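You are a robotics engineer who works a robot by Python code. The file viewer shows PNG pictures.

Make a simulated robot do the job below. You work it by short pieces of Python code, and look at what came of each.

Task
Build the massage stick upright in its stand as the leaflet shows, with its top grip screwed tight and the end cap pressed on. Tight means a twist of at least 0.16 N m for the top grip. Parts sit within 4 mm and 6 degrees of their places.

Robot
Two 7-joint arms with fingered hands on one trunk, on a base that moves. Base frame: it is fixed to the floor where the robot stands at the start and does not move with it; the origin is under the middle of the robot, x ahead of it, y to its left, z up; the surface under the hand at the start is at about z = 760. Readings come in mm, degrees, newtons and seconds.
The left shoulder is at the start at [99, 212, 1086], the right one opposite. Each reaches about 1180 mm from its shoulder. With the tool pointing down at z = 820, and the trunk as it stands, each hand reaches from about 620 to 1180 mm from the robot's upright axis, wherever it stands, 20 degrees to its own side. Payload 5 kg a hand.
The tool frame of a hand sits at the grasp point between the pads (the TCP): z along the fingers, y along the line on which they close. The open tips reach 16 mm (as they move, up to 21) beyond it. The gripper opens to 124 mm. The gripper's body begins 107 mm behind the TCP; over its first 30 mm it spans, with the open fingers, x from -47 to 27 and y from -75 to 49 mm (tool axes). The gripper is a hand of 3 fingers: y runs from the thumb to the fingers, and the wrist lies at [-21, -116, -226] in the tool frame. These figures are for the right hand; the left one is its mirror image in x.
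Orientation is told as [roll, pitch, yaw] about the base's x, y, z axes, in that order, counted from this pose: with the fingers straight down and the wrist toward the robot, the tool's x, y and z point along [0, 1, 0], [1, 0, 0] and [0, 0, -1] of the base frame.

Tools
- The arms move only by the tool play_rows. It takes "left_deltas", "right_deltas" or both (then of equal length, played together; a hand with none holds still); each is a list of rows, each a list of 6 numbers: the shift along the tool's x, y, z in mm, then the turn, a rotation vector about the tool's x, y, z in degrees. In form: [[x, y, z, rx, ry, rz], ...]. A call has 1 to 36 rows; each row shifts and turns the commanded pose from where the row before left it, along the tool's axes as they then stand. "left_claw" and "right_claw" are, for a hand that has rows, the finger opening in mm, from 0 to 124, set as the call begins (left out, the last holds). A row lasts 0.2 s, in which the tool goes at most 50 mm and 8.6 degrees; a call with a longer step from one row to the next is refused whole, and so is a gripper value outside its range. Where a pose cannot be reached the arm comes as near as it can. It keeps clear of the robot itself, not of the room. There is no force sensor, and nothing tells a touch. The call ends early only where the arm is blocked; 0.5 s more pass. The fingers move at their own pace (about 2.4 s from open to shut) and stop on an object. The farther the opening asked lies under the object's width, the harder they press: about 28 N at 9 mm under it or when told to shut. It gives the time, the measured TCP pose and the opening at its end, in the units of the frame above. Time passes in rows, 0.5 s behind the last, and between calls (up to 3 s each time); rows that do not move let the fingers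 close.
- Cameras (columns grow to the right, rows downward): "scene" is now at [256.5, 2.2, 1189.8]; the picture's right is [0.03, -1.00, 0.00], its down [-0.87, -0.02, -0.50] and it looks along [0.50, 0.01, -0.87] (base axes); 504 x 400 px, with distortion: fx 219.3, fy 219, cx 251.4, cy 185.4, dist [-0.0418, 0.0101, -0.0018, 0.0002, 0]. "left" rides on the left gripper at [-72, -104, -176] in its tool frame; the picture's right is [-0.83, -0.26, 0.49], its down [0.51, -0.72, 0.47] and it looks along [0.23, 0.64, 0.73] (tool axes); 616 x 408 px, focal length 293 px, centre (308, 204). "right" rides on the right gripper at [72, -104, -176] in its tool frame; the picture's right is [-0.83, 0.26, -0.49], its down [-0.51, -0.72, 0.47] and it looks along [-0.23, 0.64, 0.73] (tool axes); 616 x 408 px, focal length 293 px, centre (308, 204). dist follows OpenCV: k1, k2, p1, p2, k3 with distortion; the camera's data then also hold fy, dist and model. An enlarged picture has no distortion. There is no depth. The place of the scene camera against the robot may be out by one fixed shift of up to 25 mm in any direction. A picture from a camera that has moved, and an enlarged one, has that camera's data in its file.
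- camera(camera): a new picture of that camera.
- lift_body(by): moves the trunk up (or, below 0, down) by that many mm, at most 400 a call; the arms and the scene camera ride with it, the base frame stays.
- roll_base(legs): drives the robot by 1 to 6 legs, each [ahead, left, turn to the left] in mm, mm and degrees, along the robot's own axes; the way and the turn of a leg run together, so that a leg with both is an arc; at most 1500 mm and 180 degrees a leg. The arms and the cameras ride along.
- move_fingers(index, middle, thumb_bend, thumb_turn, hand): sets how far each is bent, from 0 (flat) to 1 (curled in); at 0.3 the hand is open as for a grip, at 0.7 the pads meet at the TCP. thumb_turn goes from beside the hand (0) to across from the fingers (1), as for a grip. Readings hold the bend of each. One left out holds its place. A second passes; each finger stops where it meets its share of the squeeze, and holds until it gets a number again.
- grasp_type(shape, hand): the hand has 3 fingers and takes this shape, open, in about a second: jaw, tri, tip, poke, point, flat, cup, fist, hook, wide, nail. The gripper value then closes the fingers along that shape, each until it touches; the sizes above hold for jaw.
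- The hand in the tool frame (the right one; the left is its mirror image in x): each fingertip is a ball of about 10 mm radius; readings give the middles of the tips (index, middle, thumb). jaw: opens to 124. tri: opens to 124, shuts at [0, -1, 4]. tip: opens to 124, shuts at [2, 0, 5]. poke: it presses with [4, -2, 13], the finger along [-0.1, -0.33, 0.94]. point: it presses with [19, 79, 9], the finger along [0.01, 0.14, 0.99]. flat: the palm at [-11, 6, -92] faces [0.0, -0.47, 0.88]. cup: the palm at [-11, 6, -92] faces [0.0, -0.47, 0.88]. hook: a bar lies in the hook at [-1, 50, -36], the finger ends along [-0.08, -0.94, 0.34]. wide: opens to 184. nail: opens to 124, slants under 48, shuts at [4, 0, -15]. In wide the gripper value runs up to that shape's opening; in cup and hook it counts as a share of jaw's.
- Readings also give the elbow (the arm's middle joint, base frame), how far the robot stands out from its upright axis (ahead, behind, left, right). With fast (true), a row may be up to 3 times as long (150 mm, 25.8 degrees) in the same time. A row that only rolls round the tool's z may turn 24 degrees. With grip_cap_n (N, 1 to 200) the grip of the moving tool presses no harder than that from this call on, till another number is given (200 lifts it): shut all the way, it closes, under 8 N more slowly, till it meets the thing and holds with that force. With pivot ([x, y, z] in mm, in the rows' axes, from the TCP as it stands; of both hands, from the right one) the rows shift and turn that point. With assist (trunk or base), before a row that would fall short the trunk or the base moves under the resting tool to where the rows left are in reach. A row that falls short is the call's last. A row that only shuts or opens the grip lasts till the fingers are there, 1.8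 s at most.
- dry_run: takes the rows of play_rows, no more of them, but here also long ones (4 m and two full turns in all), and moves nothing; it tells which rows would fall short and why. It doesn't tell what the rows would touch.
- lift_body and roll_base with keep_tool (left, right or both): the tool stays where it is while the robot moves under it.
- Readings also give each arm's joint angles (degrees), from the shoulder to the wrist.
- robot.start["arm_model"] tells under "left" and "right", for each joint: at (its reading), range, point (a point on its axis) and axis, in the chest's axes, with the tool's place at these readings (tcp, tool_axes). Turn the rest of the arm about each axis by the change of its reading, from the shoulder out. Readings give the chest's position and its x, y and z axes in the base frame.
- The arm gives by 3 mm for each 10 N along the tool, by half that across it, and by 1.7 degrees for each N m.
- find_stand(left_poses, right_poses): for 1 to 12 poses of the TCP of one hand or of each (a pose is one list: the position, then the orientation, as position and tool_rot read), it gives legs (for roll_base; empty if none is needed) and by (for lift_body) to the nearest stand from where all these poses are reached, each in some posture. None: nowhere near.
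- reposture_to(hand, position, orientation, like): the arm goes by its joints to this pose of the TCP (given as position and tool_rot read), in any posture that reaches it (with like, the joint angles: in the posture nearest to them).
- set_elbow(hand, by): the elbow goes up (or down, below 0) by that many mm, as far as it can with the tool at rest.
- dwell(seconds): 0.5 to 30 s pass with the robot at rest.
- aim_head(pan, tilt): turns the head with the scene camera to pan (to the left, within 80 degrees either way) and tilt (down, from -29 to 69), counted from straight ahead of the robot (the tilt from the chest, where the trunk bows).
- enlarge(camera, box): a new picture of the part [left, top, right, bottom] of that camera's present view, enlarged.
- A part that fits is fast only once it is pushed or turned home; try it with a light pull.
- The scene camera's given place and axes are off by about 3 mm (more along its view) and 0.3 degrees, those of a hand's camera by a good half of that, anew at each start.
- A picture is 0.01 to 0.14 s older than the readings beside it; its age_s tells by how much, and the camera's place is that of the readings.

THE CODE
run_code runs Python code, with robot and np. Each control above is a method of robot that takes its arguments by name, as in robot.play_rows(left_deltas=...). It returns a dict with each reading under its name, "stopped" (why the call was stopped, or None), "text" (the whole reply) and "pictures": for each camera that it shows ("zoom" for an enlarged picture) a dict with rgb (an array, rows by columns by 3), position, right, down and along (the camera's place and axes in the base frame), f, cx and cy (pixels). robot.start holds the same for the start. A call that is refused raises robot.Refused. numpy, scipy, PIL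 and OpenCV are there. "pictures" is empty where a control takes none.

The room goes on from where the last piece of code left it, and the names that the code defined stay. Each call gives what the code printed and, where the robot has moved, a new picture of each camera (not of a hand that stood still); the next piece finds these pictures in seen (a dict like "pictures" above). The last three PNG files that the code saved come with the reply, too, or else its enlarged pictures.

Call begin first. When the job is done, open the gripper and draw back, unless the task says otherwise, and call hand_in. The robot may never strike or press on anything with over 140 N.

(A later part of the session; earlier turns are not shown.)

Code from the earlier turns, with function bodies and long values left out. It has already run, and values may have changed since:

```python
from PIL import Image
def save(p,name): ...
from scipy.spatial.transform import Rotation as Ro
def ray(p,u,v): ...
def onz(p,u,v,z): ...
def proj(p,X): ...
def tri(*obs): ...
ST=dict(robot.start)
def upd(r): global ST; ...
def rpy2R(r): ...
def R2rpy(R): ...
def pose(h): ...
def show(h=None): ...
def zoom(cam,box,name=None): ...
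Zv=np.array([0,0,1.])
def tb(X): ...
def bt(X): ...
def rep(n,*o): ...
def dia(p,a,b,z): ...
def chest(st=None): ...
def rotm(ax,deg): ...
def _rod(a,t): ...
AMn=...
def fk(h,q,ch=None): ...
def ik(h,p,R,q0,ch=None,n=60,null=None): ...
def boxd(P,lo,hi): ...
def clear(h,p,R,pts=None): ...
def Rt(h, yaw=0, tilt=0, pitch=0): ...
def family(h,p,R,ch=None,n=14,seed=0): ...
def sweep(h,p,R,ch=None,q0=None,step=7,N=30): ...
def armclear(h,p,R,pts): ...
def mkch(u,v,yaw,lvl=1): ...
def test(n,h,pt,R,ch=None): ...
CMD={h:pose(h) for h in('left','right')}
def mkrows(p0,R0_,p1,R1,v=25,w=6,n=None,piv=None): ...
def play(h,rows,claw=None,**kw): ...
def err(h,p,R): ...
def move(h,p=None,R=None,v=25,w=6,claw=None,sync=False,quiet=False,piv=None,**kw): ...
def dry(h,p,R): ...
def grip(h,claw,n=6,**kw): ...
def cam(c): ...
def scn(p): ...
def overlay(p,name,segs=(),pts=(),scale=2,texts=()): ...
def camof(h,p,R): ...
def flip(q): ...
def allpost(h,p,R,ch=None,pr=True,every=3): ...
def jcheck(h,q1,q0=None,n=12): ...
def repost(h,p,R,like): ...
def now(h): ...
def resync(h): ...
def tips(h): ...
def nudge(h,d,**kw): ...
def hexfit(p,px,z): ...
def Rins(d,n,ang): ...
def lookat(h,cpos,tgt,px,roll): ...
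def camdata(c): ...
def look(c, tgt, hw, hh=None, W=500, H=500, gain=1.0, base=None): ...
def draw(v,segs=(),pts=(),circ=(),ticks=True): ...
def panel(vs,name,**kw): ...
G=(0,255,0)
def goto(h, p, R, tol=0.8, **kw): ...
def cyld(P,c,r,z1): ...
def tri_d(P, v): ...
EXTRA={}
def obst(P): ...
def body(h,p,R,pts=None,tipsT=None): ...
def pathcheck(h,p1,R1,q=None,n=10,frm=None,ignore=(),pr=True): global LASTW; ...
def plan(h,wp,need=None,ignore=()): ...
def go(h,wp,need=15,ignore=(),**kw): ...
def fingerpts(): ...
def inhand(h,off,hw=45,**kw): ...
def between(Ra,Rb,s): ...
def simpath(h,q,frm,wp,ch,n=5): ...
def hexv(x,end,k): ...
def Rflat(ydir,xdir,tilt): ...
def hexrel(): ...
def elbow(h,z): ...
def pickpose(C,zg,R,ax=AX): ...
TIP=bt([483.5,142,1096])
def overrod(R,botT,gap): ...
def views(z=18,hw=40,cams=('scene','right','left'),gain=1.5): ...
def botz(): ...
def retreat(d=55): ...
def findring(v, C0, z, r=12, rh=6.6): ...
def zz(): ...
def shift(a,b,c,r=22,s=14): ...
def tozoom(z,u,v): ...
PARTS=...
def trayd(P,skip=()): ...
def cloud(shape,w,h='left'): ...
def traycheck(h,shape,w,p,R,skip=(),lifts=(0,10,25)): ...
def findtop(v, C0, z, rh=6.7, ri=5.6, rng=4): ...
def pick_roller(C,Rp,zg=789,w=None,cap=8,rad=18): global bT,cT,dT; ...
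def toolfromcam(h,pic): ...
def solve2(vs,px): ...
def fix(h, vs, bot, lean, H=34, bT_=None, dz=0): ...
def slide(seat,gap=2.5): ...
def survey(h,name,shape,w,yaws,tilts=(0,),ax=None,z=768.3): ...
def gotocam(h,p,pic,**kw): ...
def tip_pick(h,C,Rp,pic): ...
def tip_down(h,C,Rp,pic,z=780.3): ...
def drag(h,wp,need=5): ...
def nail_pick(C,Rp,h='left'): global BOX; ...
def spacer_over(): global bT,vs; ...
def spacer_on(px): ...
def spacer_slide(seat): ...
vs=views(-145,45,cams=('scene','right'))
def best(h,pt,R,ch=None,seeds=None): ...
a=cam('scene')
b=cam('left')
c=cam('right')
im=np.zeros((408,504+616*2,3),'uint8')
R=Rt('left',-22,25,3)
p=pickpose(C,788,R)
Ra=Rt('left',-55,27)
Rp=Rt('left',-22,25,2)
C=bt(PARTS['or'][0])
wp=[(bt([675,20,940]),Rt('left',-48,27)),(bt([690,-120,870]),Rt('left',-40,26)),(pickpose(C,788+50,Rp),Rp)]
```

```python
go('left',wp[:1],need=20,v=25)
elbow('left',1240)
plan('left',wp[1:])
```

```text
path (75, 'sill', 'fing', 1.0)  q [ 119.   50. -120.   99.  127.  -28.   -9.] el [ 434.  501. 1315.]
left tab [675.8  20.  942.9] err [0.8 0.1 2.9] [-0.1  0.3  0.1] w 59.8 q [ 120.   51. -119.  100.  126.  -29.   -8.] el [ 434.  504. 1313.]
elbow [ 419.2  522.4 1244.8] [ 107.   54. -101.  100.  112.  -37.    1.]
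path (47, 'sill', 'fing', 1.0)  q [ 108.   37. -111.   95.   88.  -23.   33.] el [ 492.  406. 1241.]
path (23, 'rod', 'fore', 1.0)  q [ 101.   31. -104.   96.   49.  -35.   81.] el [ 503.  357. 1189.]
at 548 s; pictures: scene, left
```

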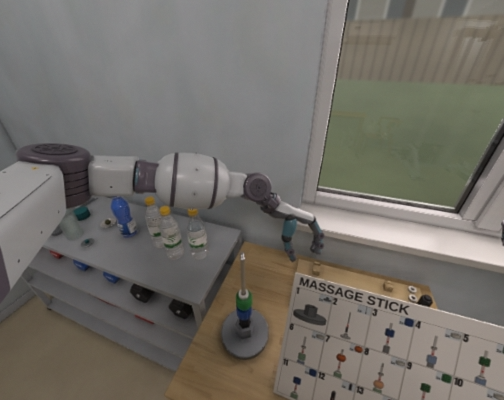

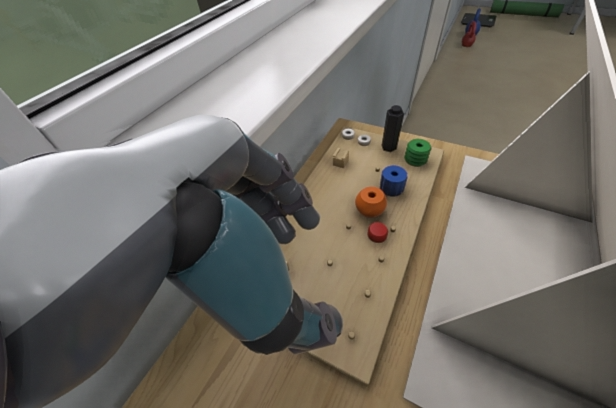

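```python
go('left',[(bt([690,-110,900]),Rt('left',-38,26))],need=20,v=22)
elbow('left',1275);now('left')
plan('left',[(pickpose(C,788+70,Rp),Rp)])
```

```text
path (47, 'sill', 'fing', 1.0)  q [ 111.   39. -111.   98.   85.  -24.   39.] el [ 486.  421. 1259.]
left tab [ 691.9 -110.2  900.2] err [1.9 0.1 0.2] [ 0.2 -0.2 -0.1] w 59.8 q [ 111.   40. -110.   98.   84.  -25.   39.] el [ 485.  422. 1256.]
elbow [ 487.5  417.6 1267.7] [ 113.   39. -113.   98.   86.  -23.   40.]
clear [(45, 'sill', 'fing'), (73, 'rod', 'fore'), (78, 'leaf', 'cam')] elz 1267.7
path (29, 'rod', 'fore', 1.0)  q [ 104.   31. -106.   98.   50.  -35.   83.] el [ 508.  358. 1211.]
at 551 s; pictures: scene, left
```

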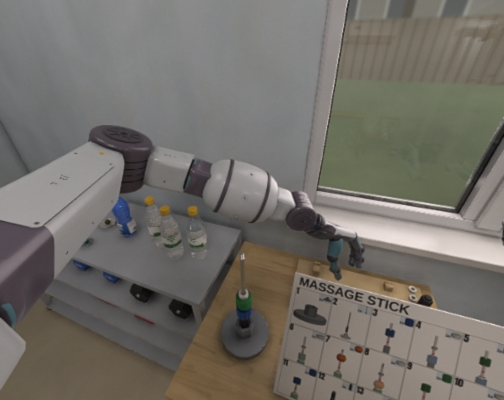

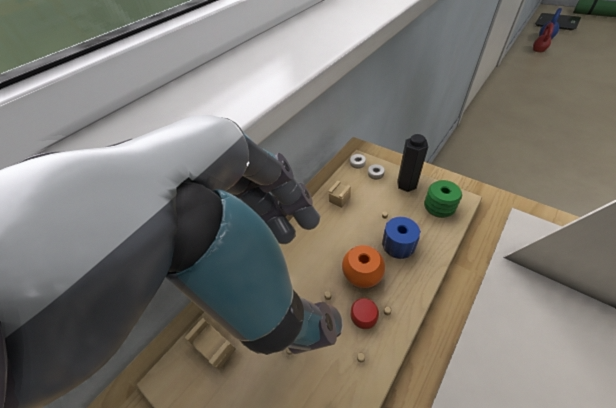

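```python
go('left',[(pickpose(C,788+70,Rp),Rp)],need=20,v=18,w=4)
elbow('left',1300);now('left')
go('left',[(pickpose(C,788+42,Rp),Rp)],need=20,v=12)
v=look('left',C-[0,0,10],60,W=700,H=700,gain=1.3);L=cam('left')
C=findtop(v,C,803,rng=5);print(tb(C))
cc=bt(PARTS['cap'][0])
Image.fromarray(draw(v,circ=[(C,6.7,G),(C,16,G),(C-[0,0,17.5],24,G),(cc,14.5,G)])).save('z1.png')
```

```text
path (29, 'rod', 'fore', 1.0)  q [ 104.   31. -106.   98.   50.  -35.   83.] el [ 508.  358. 1211.]
left tab [ 684.5 -189.1  861.6] err [ 0.4  0.1 -0. ] [-0.3 -0.   0.2] w 59.8 q [ 104.   31. -106.   98.   50.  -35.   83.] el [ 505.  361. 1208.]
elbow [ 526.5  321.8 1294.5] [ 117.   26. -124.   98.   44.  -26.  102.]
clear [(37, 'leaf', 'cam'), (52, 'rod', 'fore'), (54, 'sill', 'fing')] elz 1294.5
path (26, 'leaf', 'cam', 1.0)  q [ 115.   26. -124.   96.   42.  -25.  102.] el [ 526.  317. 1273.]
left tab [ 684.9 -186.7  835. ] err [0.5 2.6 1.4] [ 0.2  0.  -0.1] w 59.8 q [ 115.   26. -124.   96.   43.  -25.  101.] el [ 527.  320. 1276.]
[ 685.  -191.2  803. ]
at 554 s; pictures: scene, left, z1.png
```

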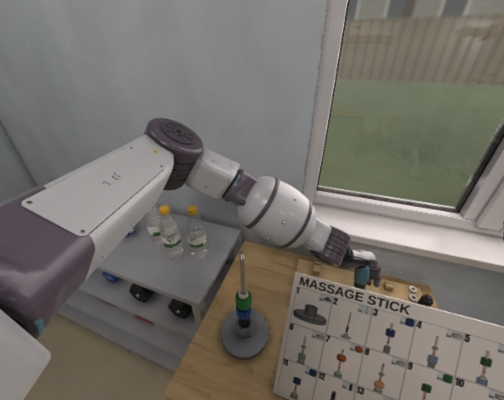

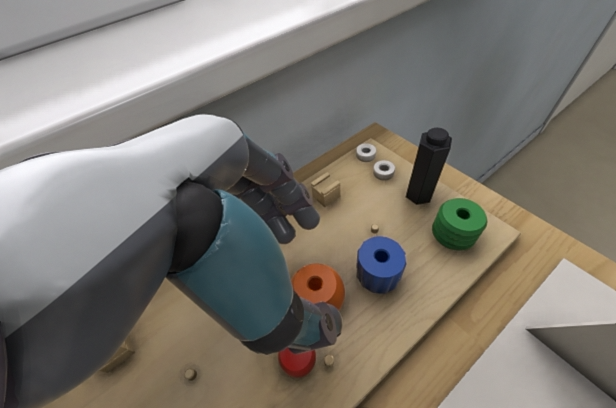

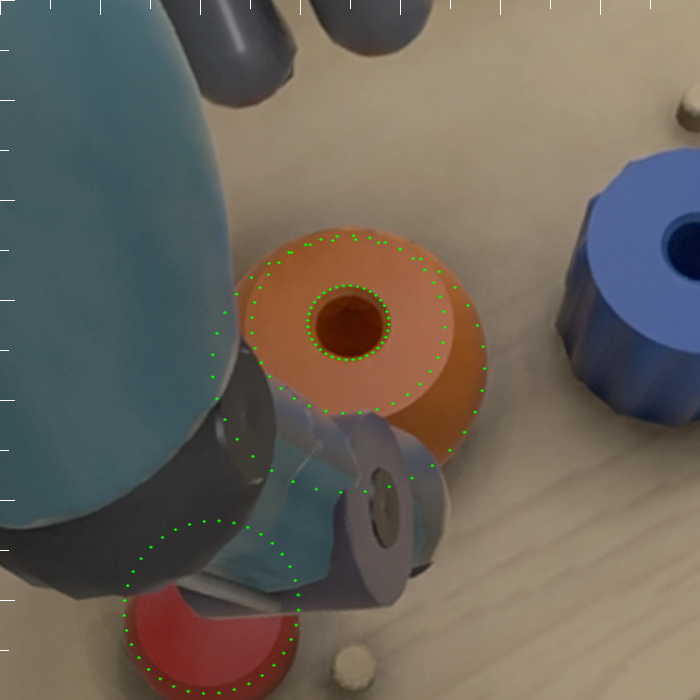

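```python
C=onz(v,350,325,802);print(tb(C))
grip('left',56,n=2)
ax_=np.array([0,0,6.8])
pg=pickpose(C,785,Rp,ax_)
gotocam('left',pg+[0,0,18],L,v=8);now('left')
v1=look('left',C-[0,0,10],50,gain=1.3);L=cam('left');C=findtop(v1,C,802,rng=4);print(tb(C));i0=draw(v1,circ=[(C,6.7,G),(C,17,G)])
pg=pickpose(C,785,Rp,ax_)
gotocam('left',pg,L,v=5);print(tips('left')-tb(C));now('left')
v1=look('left',C-[0,0,10],50,gain=1.3);i1=draw(v1,circ=[(C,6.7,G),(C,17,G)])
Image.fromarray(np.hstack([i0,i1])).save('z1.png')
```

```text
[ 684.7 -191.4  802. ]
left width 55.2 [0.52, 0.52, 0.53, 1.0] [[-12.7, 38.7, 4.8], [11.8, 37.0, 5.2], [-0.1, -38.7, 3.4]]
left tab [ 684.1 -187.   806.8] err [ 0.2  2.3 -0.9] [0.2 0.  0. ] w 55.2 q [ 111.   25. -123.   94.   40.  -25.  101.] el [ 524.  311. 1249.]
clear [(25, 'table', 'tip'), (26, 'leaf', 'cam'), (37, 'rod', 'fore')] elz 1249.3
[ 685.  -191.2  802. ]
left tab [ 687.8 -187.6  793.7] err [2.  1.2 2.1] [ 0.1 -0.   0. ] w 55.2 q [ 110.   25. -122.   93.   40.  -24.  101.] el [ 526.  313. 1239.]
[[ 32.5 -23.4  -8.2]
 [ 40.   -2.8 -19.1]
 [-33.5  17.2 -10.1]]
clear [(12, 'table', 'tip'), (22, 'leaf', 'fore'), (36, 'rod', 'fore')] elz 1239.1
at 558 s; pictures: scene, left, z1.png
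```

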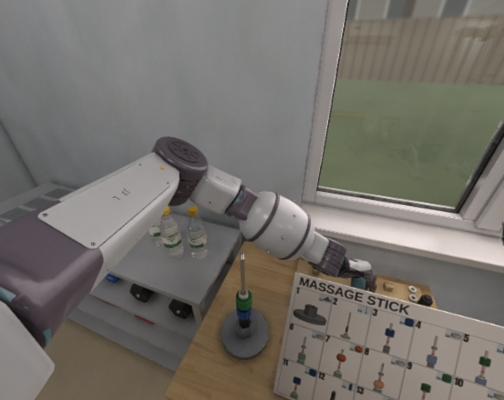

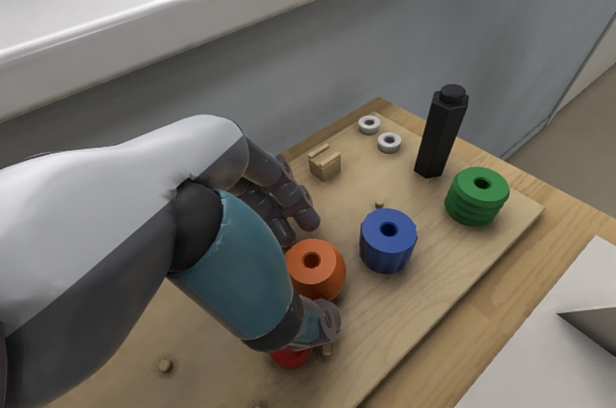

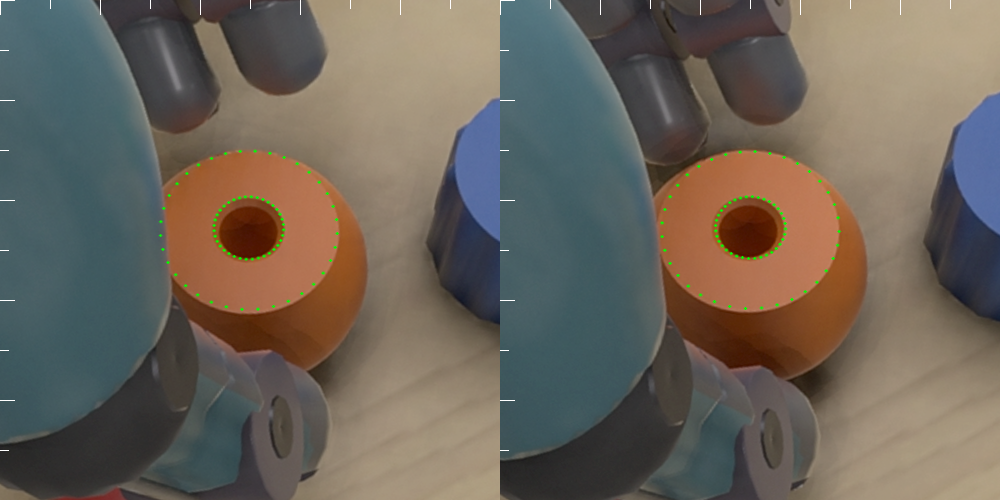

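```python
L=cam('left');pm,Rm=toolfromcam('left',L);print(tb(pm-pg), Rm.T@(C-[0,0,17]-pm))
d=pg-pm
if np.linalg.norm(d)>1.0: move('left',CMD['left'][0]+d*0.8,v=3)
L=cam('left');pm,Rm=toolfromcam('left',L);print(tb(pm-pg), Rm.T@(C-[0,0,17]-pm))
grip('left',0,n=2,grip_cap_n=8);grip('left',None,n=2)
v1=look('left',C-[0,0,10],45,gain=1.4);L=cam('left');C1=findtop(v1,C,802);i1=draw(v1,circ=[(C1,6.7,G),(C1,17,G)])
p,R=toolfromcam('left',L);cT=R.T@(C1-p);dT=R.T@Zv;bT=cT-dT*34;print(cT,dT,bT)
nudge('left',[0,0,22],v=7,quiet=True);upd(robot.dwell(seconds=2));print(ST['left_width'],ST['left_fingertips'])
L=cam('left');p,R=toolfromcam('left',L);v2=look('left',p+R@cT-[0,0,10],45,gain=1.4);i2=draw(v2,circ=[(p+R@cT,6.7,G),(p+R@cT,17,G)])
Image.fromarray(np.hstack([i1,i2])).save('z1.png')
```

```text
[0.7 0.5 2.5] [ 0.3 -0.3  9.4]
left tab [ 687.6 -187.3  793.3] err [2.2 2.  3.7] [-0.  -0.2  0.1] w 55.3 q [ 109.   26. -122.   93.   39.  -24.  101.] el [ 523.  313. 1240.]
[0.3 0.9 2.3] [0.  0.1 9.3]
left width 40.6 [0.57, 0.59, 0.56, 1.0] [[-12.4, 29.0, 4.5], [11.9, 26.9, 3.6], [-0.5, -30.7, 2.8]]
left width 38.7 [0.57, 0.59, 0.58, 1.0] [[-13.0, 28.7, 5.2], [11.9, 26.9, 3.6], [-0.1, -30.8, 4.0]]
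[-8.7  3.1 -6.6] [-0.4 -0.  -0.9] [ 5.7  4.4 24.2]
38.9 [[-12.2, 29.0, 4.5], [12.4, 26.0, 3.8], [-0.6, -30.8, 3.7]]
at 563 s; pictures: scene, left, z1.png
```

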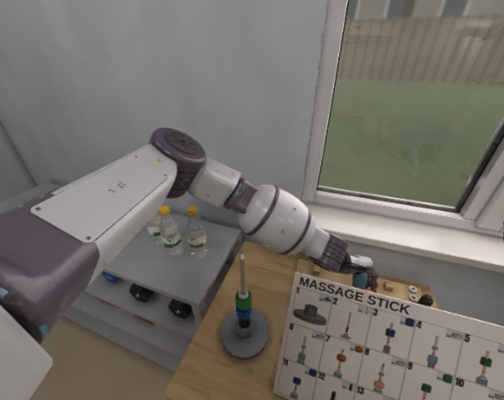

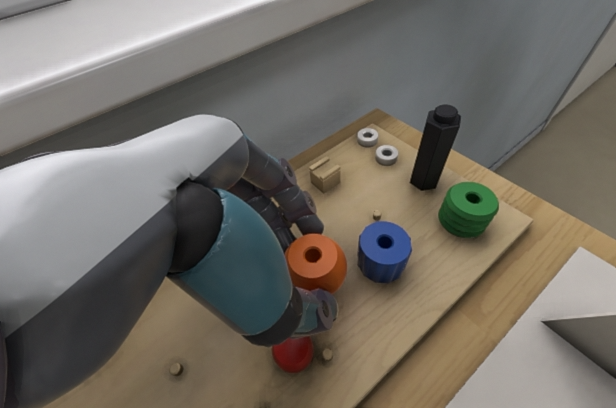

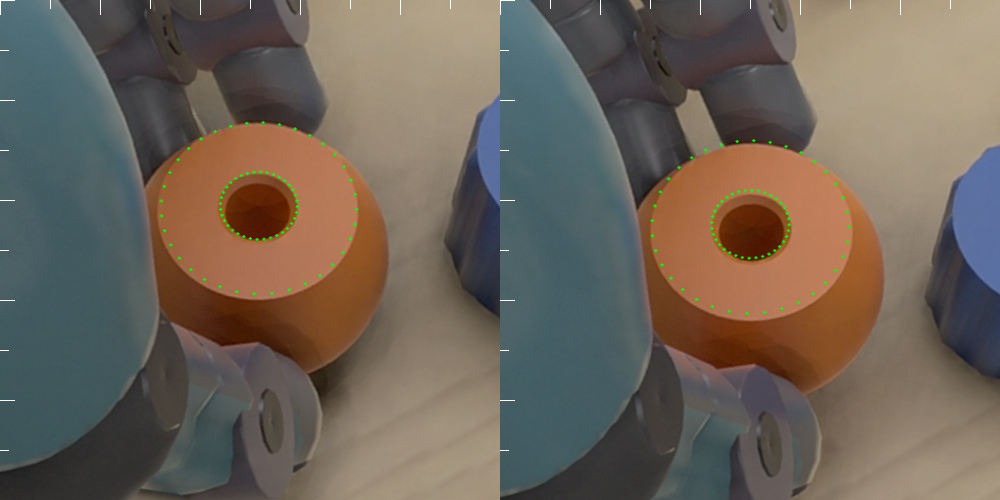

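```python
BOX=[265,205,365,325]
z0,g0=zz()
upd(robot.dwell(seconds=6));z1,g1=zz();print(ST['left_width'],ST['left_fingertips'])
upd(robot.dwell(seconds=6));z2,g2_=zz();print(ST['left_width'],ST['left_fingertips'])
Image.fromarray(np.hstack([np.asarray(z['rgb']).astype('uint8') for z in(z0,z1,z2)])).save('z1.png')
```

```text
38.7 [[-12.2, 29.0, 4.5], [11.5, 27.1, 3.3], [-0.6, -30.8, 3.7]]
38.6 [[-12.2, 29.0, 4.5], [11.5, 27.1, 3.3], [-0.2, -30.6, 4.1]]
at 575 s; pictures: scene, z1.png
```

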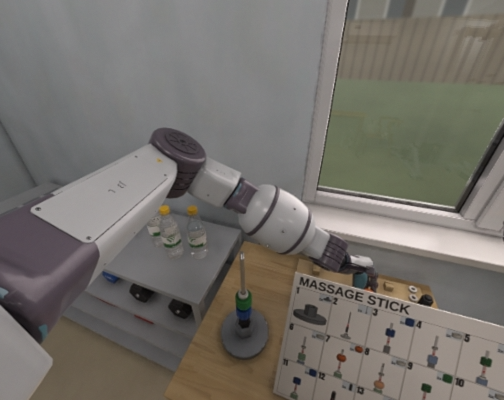

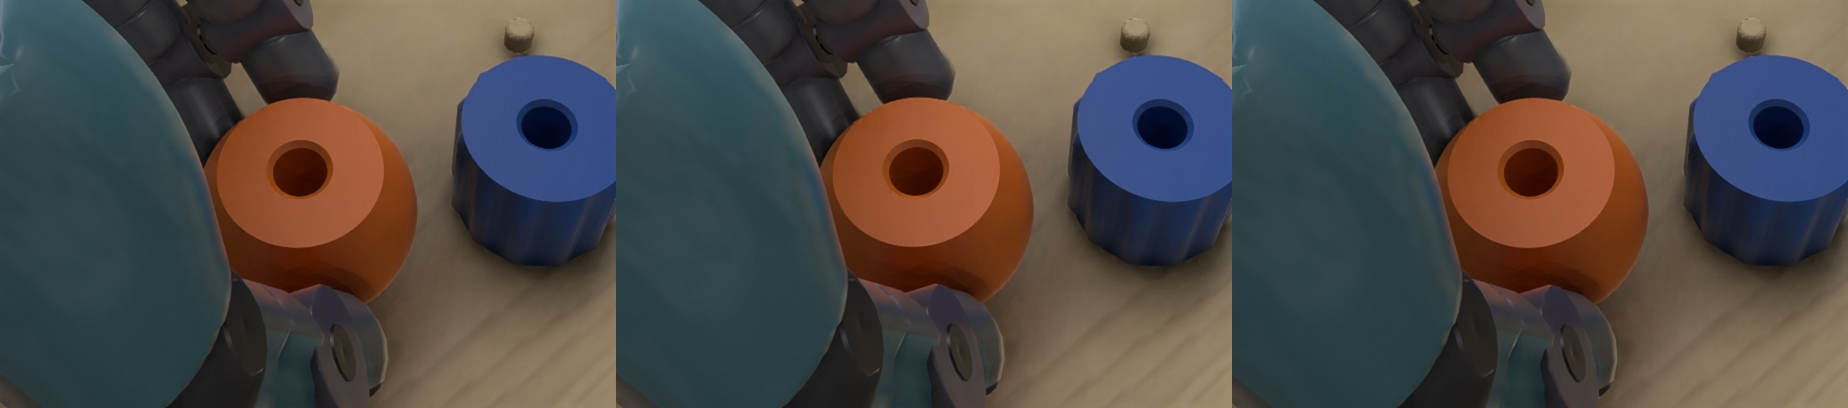

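```python
PARTS.pop('or')
L=cam('left');p,R=toolfromcam('left',L);v2=look('left',p+R@cT-[0,0,10],45,gain=1.4);C1=findtop(v2,p+R@cT,(p+R@cT)[2]);cT=R.T@(C1-p);bT=cT-dT*34;print(cT,bT)
Rr_=Rt('left',-48,25,2)
wp=[(CMD['left'][0]+[0,0,50],Rp),(bt([690,-110,900]),Rt('left',-38,25,2)),(bt([660,0,940]),Rr_),(bt([600,110,1135]),Rr_),(overrod(Rr_,bT,20),Rr_)]
go('left',wp,need=15,ignore=[('rod','tip')],v=22,w=4,quiet=True);now('left');print(ST['left_width'],np.round(ST['left_joint angles']))
vs=views(25,45);panel(vs,'z1.png',segs=[(TIP-[0,0,50],TIP+[0,0,80],G)])
```

```text
[-8.4  2.3 -6.7] [ 6.   3.5 24.1]
path (25, 'leaf', 'cam', 0.1)  q [ 118.   26. -124.   98.   45.  -25.  101.] el [ 526.  320. 1297.]
path (44, 'leaf', 'cam', 0.1)  q [ 134.   23. -146.   97.    4.    4.  141.] el [ 510.  311. 1414.]
path (50, 'sill', 'fing', 0.1)  q [ 139.   38. -146.  102.  -15.   17.  144.] el [ 464.  424. 1424.]
path (76, 'leaf', 'tip', 0.4)  q [ 163.   58. -146.  114.  -39.   37.  169.] el [ 317.  567. 1469.]
path (117, 'leaf', 'tip', 0.5) IKFAIL q [ 168.   74. -146.  125.  -47.   46.  171.] el [ 237.  640. 1387.]
Traceback (most recent call last):
  File "code142", line 6, in <module>
    go('left',wp,need=15,ignore=[('rod','tip')],v=22,w=4,quiet=True);now('left');print(ST['left_width'],np.round(ST['left_joint angles']))
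    ~~^^^^^^^^^^^^^^^^^^^^^^^^^^^^^^^^^^^^^^^^^^^^^^^^^^^^^^^^^^^^^^
  File "code54", line 18, in go
    plan(h,wp,need,ignore)
    ~~~~^^^^^^^^^^^^^^^^^^
  File "code54", line 15, in plan
    if need is not None and m<need: raise RuntimeError(f'clearance {m}')
                                    ^^^^^^^^^^^^^^^^^^^^^^^^^^^^^^^^^^^^
RuntimeError: clearance -999
at 575 s; pictures: 846_zoom.png
```

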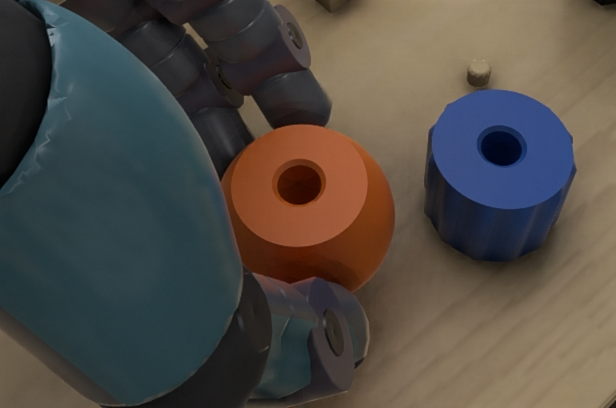

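```python
def simwp(h,wp,ignore=(),q=None,frm=None,n=8):
    q=np.array(ST[h+'_joint angles'] if q is None else q,float);frm=frm or CMD[h];out=[];m6=999;mc=(999,);ok=True
    for p1,R1 in wp:
        p0,R0_=frm;rv=Ro.from_matrix(R0_.T@R1).as_rotvec()
        for s in np.linspace(0,1,n+1)[1:]:
            p=p0+(p1-p0)*s;R=R0_@Ro.from_rotvec(rv*s).as_matrix()
            q,ep,er,pts=ik(h,p,R,q)
            if ep>1 or er>.5: ok=False
            m6=min(m6,abs(q[5]))
            c=[a for a in clear(h,p,R,pts) if a[1] not in ignore and a[1:] not in ignore][0];mc=min(mc,c)
        frm=(p1,R1);out.append(q.round().astype(int).tolist()+[int(pts[3][2])])
    return ok,round(m6),mc,out
p0=CMD['left'][0]
for ya,yb,yc,yd in[(-22,-22,-25,-30),(-22,-22,-35,-48),(-22,-15,-20,-30),(-25,-30,-48,-48)]:
    Rr_=Rt('left',yd,25,2)
    wp=[(p0+[0,0,35],Rp),(bt([700,-110,870]),Rt('left',ya,25,2)),(bt([680,30,920]),Rt('left',yb,25,2)),(bt([610,130,1135]),Rt('left',yc,25,2)),(overrod(Rr_,bT,20),Rr_)]
    print(ya,yb,yc,yd,simwp('left',wp,[('rod','tip')]))
```

```text
-22 -22 -25 -30 (True, 11, (25, 'leaf', 'cam'), [[116, 26, -124, 97, 44, -25, 101, 1283], [122, 33, -129, 101, 48, -20, 96, 1321], [137, 44, -144, 110, 55, -12, 88, 1397], [164, 66, -144, 122, 106, -34, 35, 1429], [169, 84, -139, 137, 99, -49, 37, 1327]])
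-22 -22 -35 -48 (True, 11, (25, 'leaf', 'cam'), [[116, 26, -124, 97, 44, -25, 101, 1283], [122, 33, -129, 101, 48, -20, 96, 1321], [137, 44, -144, 110, 55, -12, 88, 1397], [157, 67, -136, 118, 117, -39, 16, 1409], [163, 79, -135, 130, 119, -49, 8, 1354]])
-22 -15 -20 -30 (True, 19, (25, 'leaf', 'cam'), [[116, 26, -124, 97, 44, -25, 101, 1283], [122, 33, -129, 101, 48, -20, 96, 1321], [131, 49, -135, 113, 48, -22, 94, 1358], [166, 66, -145, 124, 98, -34, 46, 1433], [169, 84, -139, 137, 99, -49, 37, 1327]])
-25 -30 -48 -48 (True, 5, (25, 'leaf', 'cam'), [[116, 26, -124, 97, 44, -25, 101, 1283], [124, 31, -132, 99, 51, -16, 94, 1335], [137, 43, -144, 107, 100, -8, 37, 1399], [145, 67, -122, 112, 126, -48, -1, 1378], [152, 81, -124, 130, 117, -52, 10, 1335]])
at 575 s; pictures: none, as the robot has not moved
```

```python
Rr_=Rt('left',-48,25,2)
wp=[(p0+[0,0,35],Rp),(bt([700,-110,860]),Rt('left',-22,25,2)),(bt([680,30,880]),Rt('left',-15,25,2)),(bt([640,130,900]),Rt('left',-20,25,2))]
wp2=[(bt([610,140,1000]),Rt('left',-48,25,2)),(bt([590,130,1135]),Rr_),(overrod(Rr_,bT,20),Rr_)]
print(simwp('left',wp+wp2,[('rod','tip')]))
```

```text
(True, 13, (25, 'leaf', 'cam'), [[116, 26, -124, 97, 44, -25, 101, 1283], [120, 33, -129, 100, 47, -20, 97, 1312], [124, 49, -132, 111, 43, -22, 96, 1324], [137, 59, -146, 115, 60, -13, 72, 1363], [135, 66, -128, 112, 124, -37, -10, 1344], [148, 68, -125, 116, 125, -47, 0, 1382], [155, 80, -127, 130, 117, -51, 9, 1339]])
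at 575 s; pictures: none, as the robot has not moved
```

```python
def carry(h,wp,need=15,ignore=(),wmin=10,v=22,w=4):
    for i,(p,R) in enumerate(wp):
        ok,m6,mc,out=simwp(h,[(p,R)],ignore)
        if not ok or mc[0]<need or m6<8: raise RuntimeError(f'wp {i} {ok} {m6} {mc} {out}')
        move(h,p,R,v=v,w=w,quiet=True);print(i,mc,'q',np.round(ST[h+'_joint angles']).astype(int),'elz',ST[h+'_elbow'][2],'w',ST[h+'_width'])
        if ST[h+'_width']<wmin: raise RuntimeError('lost it')
carry('left',wp+wp2,ignore=[('rod','tip')],wmin=33)
vs=views(25,45);panel(vs,'z1.png',segs=[(TIP-[0,0,50],TIP+[0,0,80],G)])
```

```text
0 (25, 'leaf', 'cam') q [ 116   26 -124   97   44  -25  101] elz 1287.8 w 38.6
1 (34, 'leaf', 'cam') q [ 120   33 -129   99   47  -20   96] elz 1310.8 w 39.8
2 (39, 'sill', 'fing') q [ 120   52 -126  110   48  -24   89] elz 1301.9 w 36.9
3 (30, 'rod', 'cam') q [ 121   66 -124  115   70  -23   55] elz 1293.4 w 36.9
4 (38, 'rod', 'cam') q [ 120   69 -110  110  117  -43   -6] elz 1300.9 w 38.4
5 (91, 'stack', 'tip') q [ 133   71 -106  115  120  -53    4] elz 1337.2 w 39.4
6 (122, 'leaf', 'tip') q [ 133   82 -104  130  115  -55   11] elz 1313.6 w 37.5
at 586 s; pictures: scene, left, z1.png
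```

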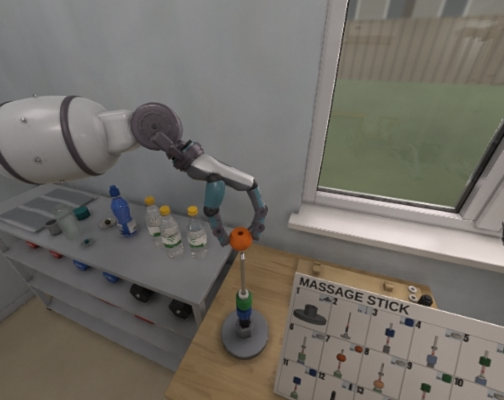

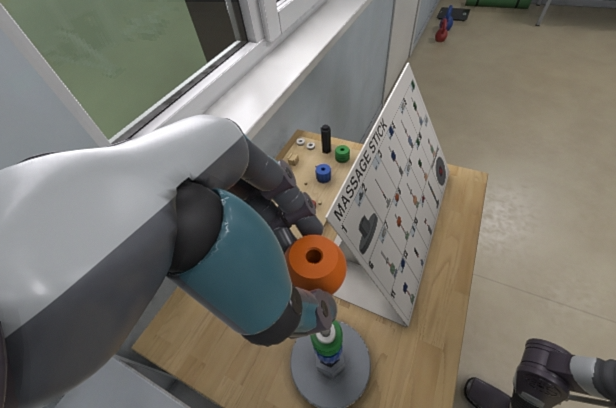

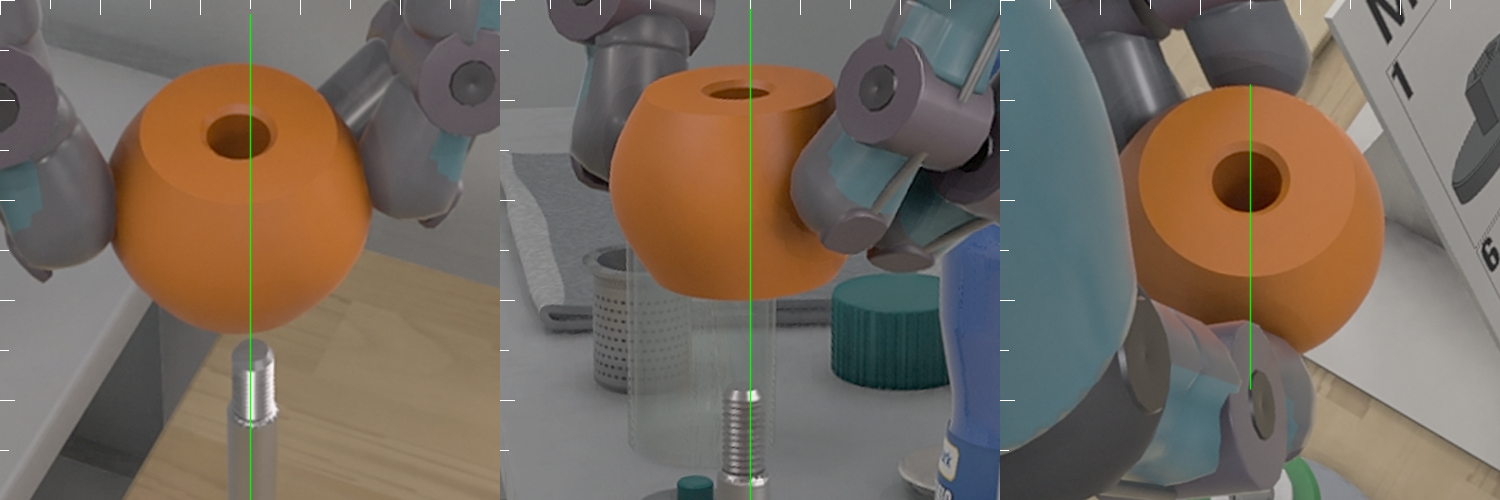

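```python
fix('left',vs[:2],[-8.5,1],[-5,-4],dz=-13)
vs=views(18,40,cams=('scene','right'));panel(vs,'z1.png',segs=[(TIP-[0,0,50],TIP+[0,0,80],G)])
```

```text
shift [-0.4 -1.8  0. ] turn 1.6
at 587 s; pictures: scene, left, z1.png
```

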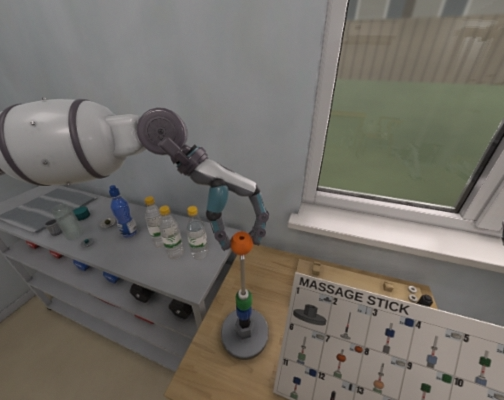

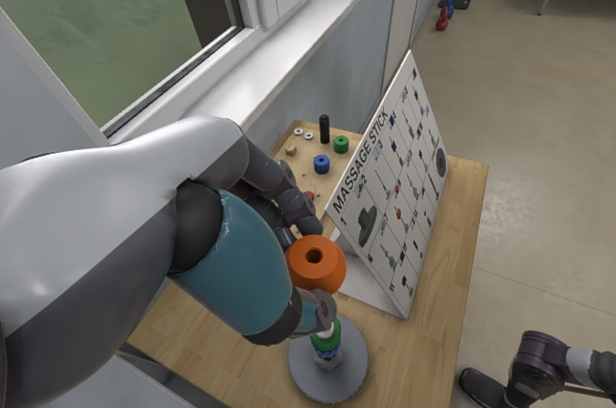

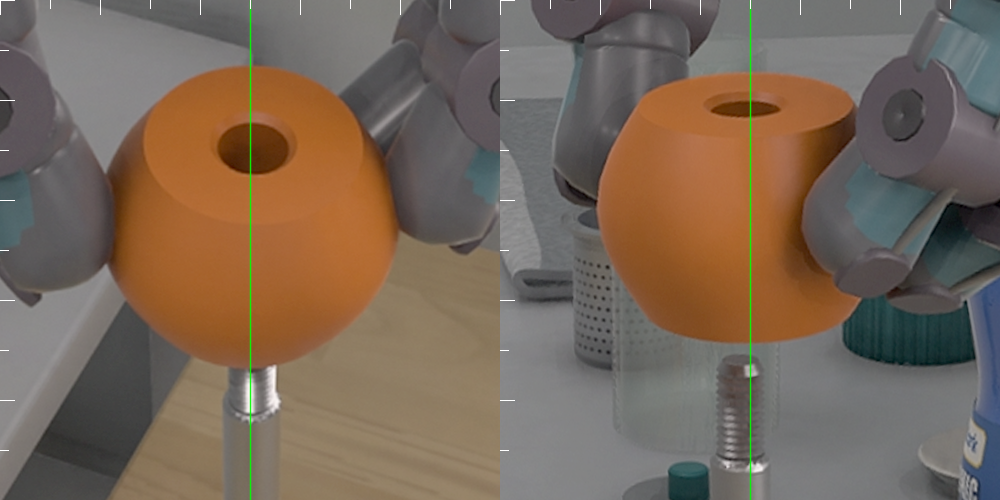

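```python
fix('left',vs[:2],[0,4],[0,0],dz=-3)
nudge('left',[0,0,-36],v=4);print(ST['left_width'])
vs=views(-15,40,cams=('scene','right'));panel(vs,'z1.png',segs=[(TIP-[0,0,50],TIP+[0,0,80],G)])
```

```text
shift [-0.7 -0.3  0. ] turn 0.0
left tab [ 486.1  145.1 1088.4] err [ 1.5  0.8 -0.1] [ 0.1  0.2 -0.1] w 37.5 q [ 131.   81. -109.  130.  111.  -51.   10.] el [ 235.  650. 1310.]
37.5
at 590 s; pictures: scene, left, z1.png
```

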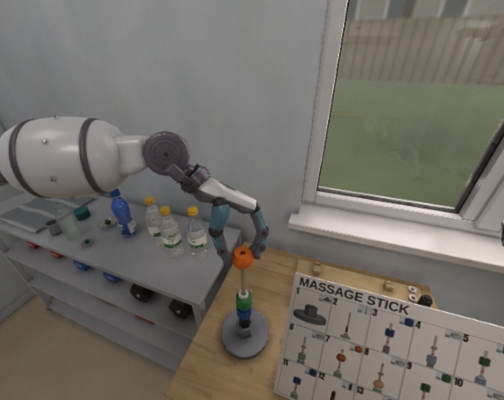

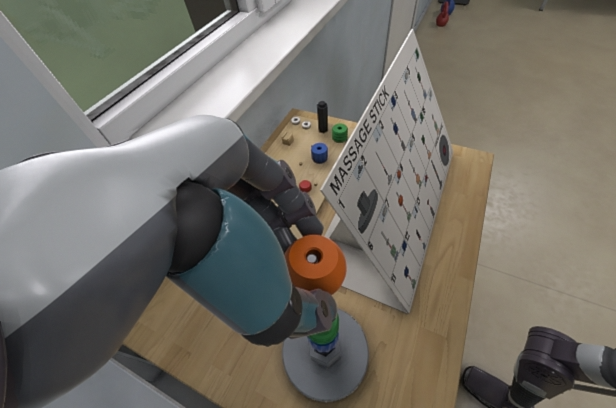

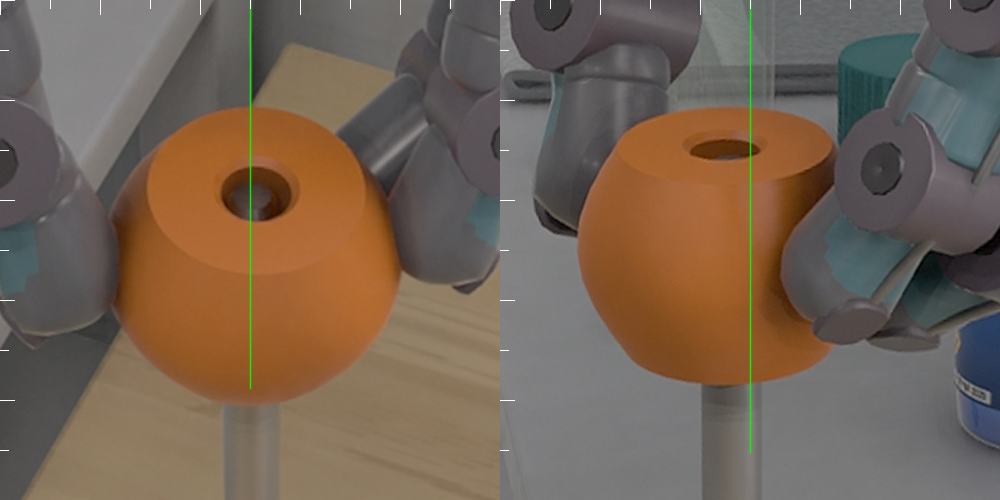

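```python
fix('left',vs[:2],[2,-9],[0,0],dz=-3)
slide(1000,0);now('left')
vs=views(-50,70,cams=('scene','right'));panel(vs,'z1.png',segs=[(TIP-[0,0,150],TIP+[0,0,80],G)])
```

```text
shift [1.6 1.  0. ] turn 0.0
path (69, 'leaf', 'fing', 1.0)  q [ 126.   80. -113.  130.  106.  -45.    8.] el [ 242.  649. 1297.]
left tab [ 488.   145.9 1025.3] err [1.7 0.6 0.8] [ 0.1  0.2 -0.1] w 37.0 q [ 124.   80. -111.  129.  106.  -45.    8.] el [ 238.  652. 1295.]
37.0
clear [(12, 'rod', 'tip'), (47, 'stack', 'tip'), (69, 'leaf', 'fing')] elz 1294.8
at 593 s; pictures: scene, left, z1.png
```

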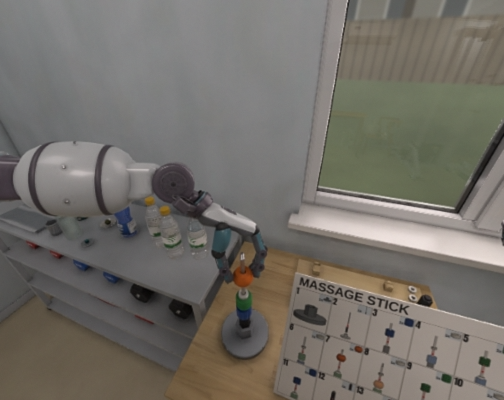

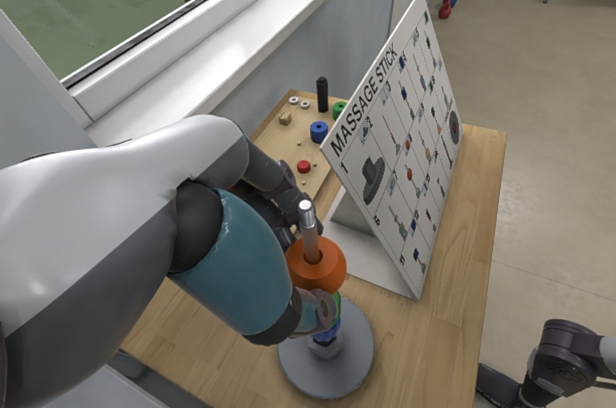

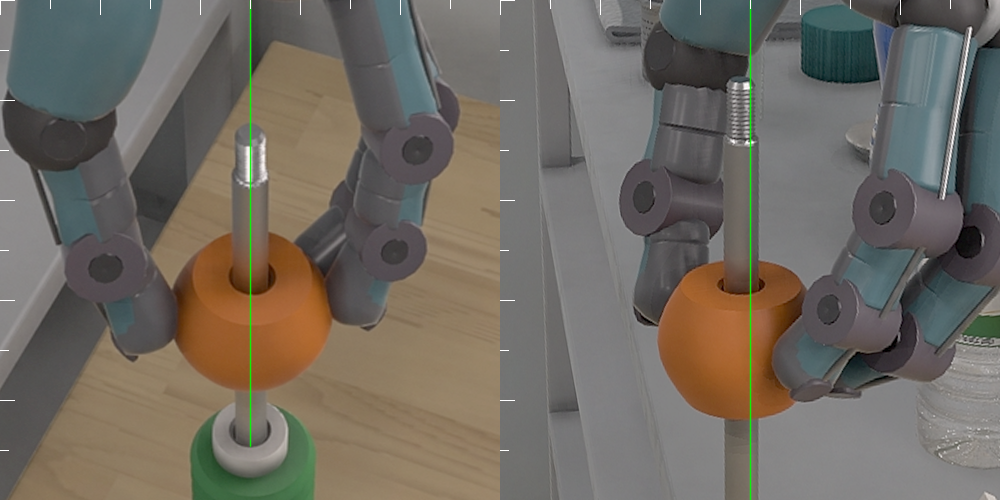

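```python
slide(957,2);now('left')
vs=[look(c_,TIP-[0,0,125],40,gain=1.5) for c_ in('scene','right')]+[look('scene',TIP-[0,0,20],60,gain=1.5)];panel(vs,'z1.png')
```

```text
path (60, 'leaf', 'fing', 0.9)  q [ 121.   79. -113.  129.  103.  -41.    7.] el [ 249.  646. 1288.]
left tab [488.  148.4 984.1] err [1.3 3.1 0.6] [ 0.1  0.2 -0.1] w 35.7 q [ 121.   79. -113.  128.  104.  -41.    6.] el [ 249.  647. 1291.]
35.7
clear [(6, 'stack', 'tip'), (9, 'rod', 'tip'), (63, 'leaf', 'fing')] elz 1290.7
at 594 s; pictures: scene, left, z1.png
```

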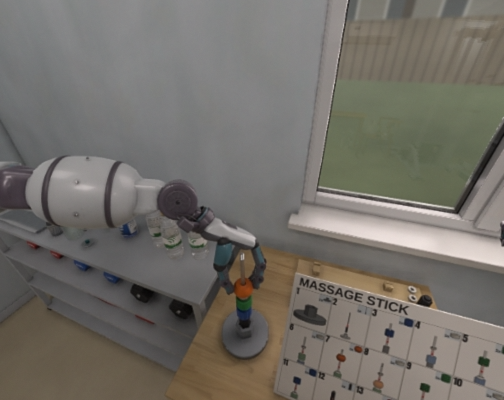

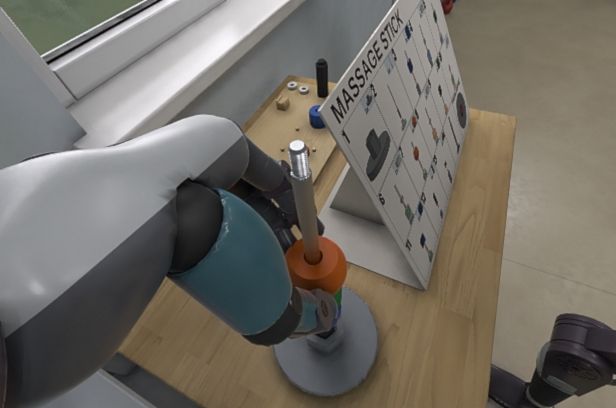

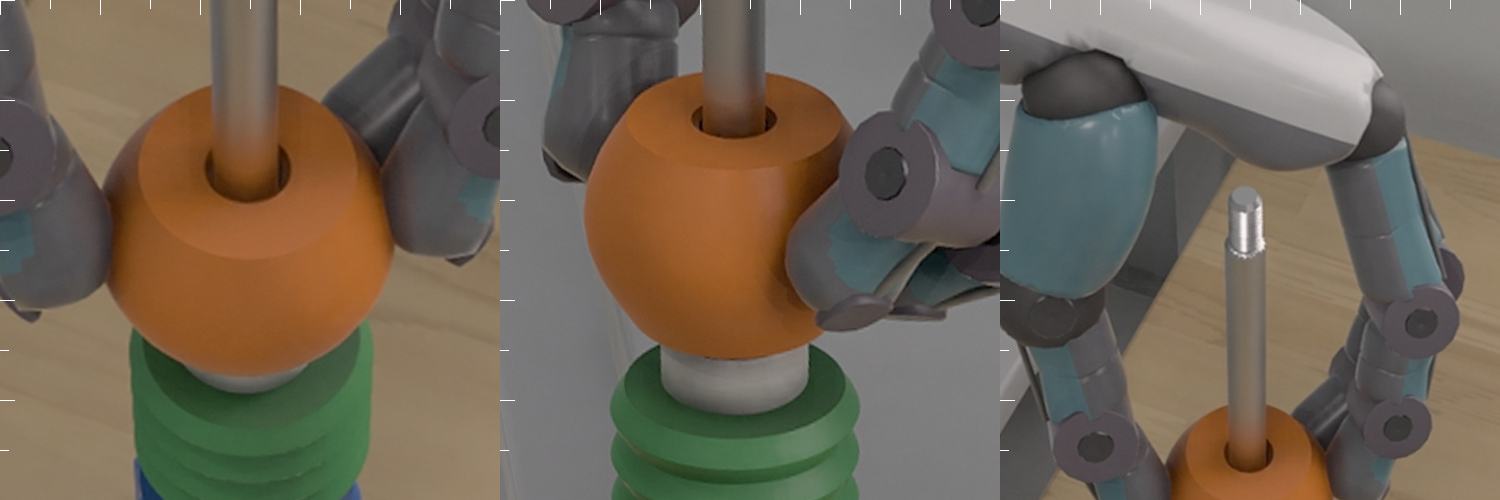

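```python
nudge('left',[0,0,-1.5],v=3,quiet=True)
grip('left',50,n=3);grip('left',70,n=3)
retreat(62);now('left')
EXTRA['stack']=((483,142),24,991)
vs=[look(c_,TIP-[0,0,150],110,gain=1.5) for c_ in('scene','right')];panel(vs,'z1.png')
```

```text
left width 47.0 [0.53, 0.54, 0.54, 1.0] [[-11.8, 34.6, 5.2], [12.2, 35.2, 5.1], [0.1, -35.7, 3.7]]
left width 67.8 [0.47, 0.47, 0.48, 1.0] [[-11.9, 44.1, 5.1], [11.9, 44.8, 5.6], [0.9, -45.7, 3.8]]
clear [(51, 'rod', 'tip'), (56, 'stack', 'tip'), (106, 'leaf', 'tip')] elz 1291.4
at 599 s; pictures: scene, left, z1.png
```

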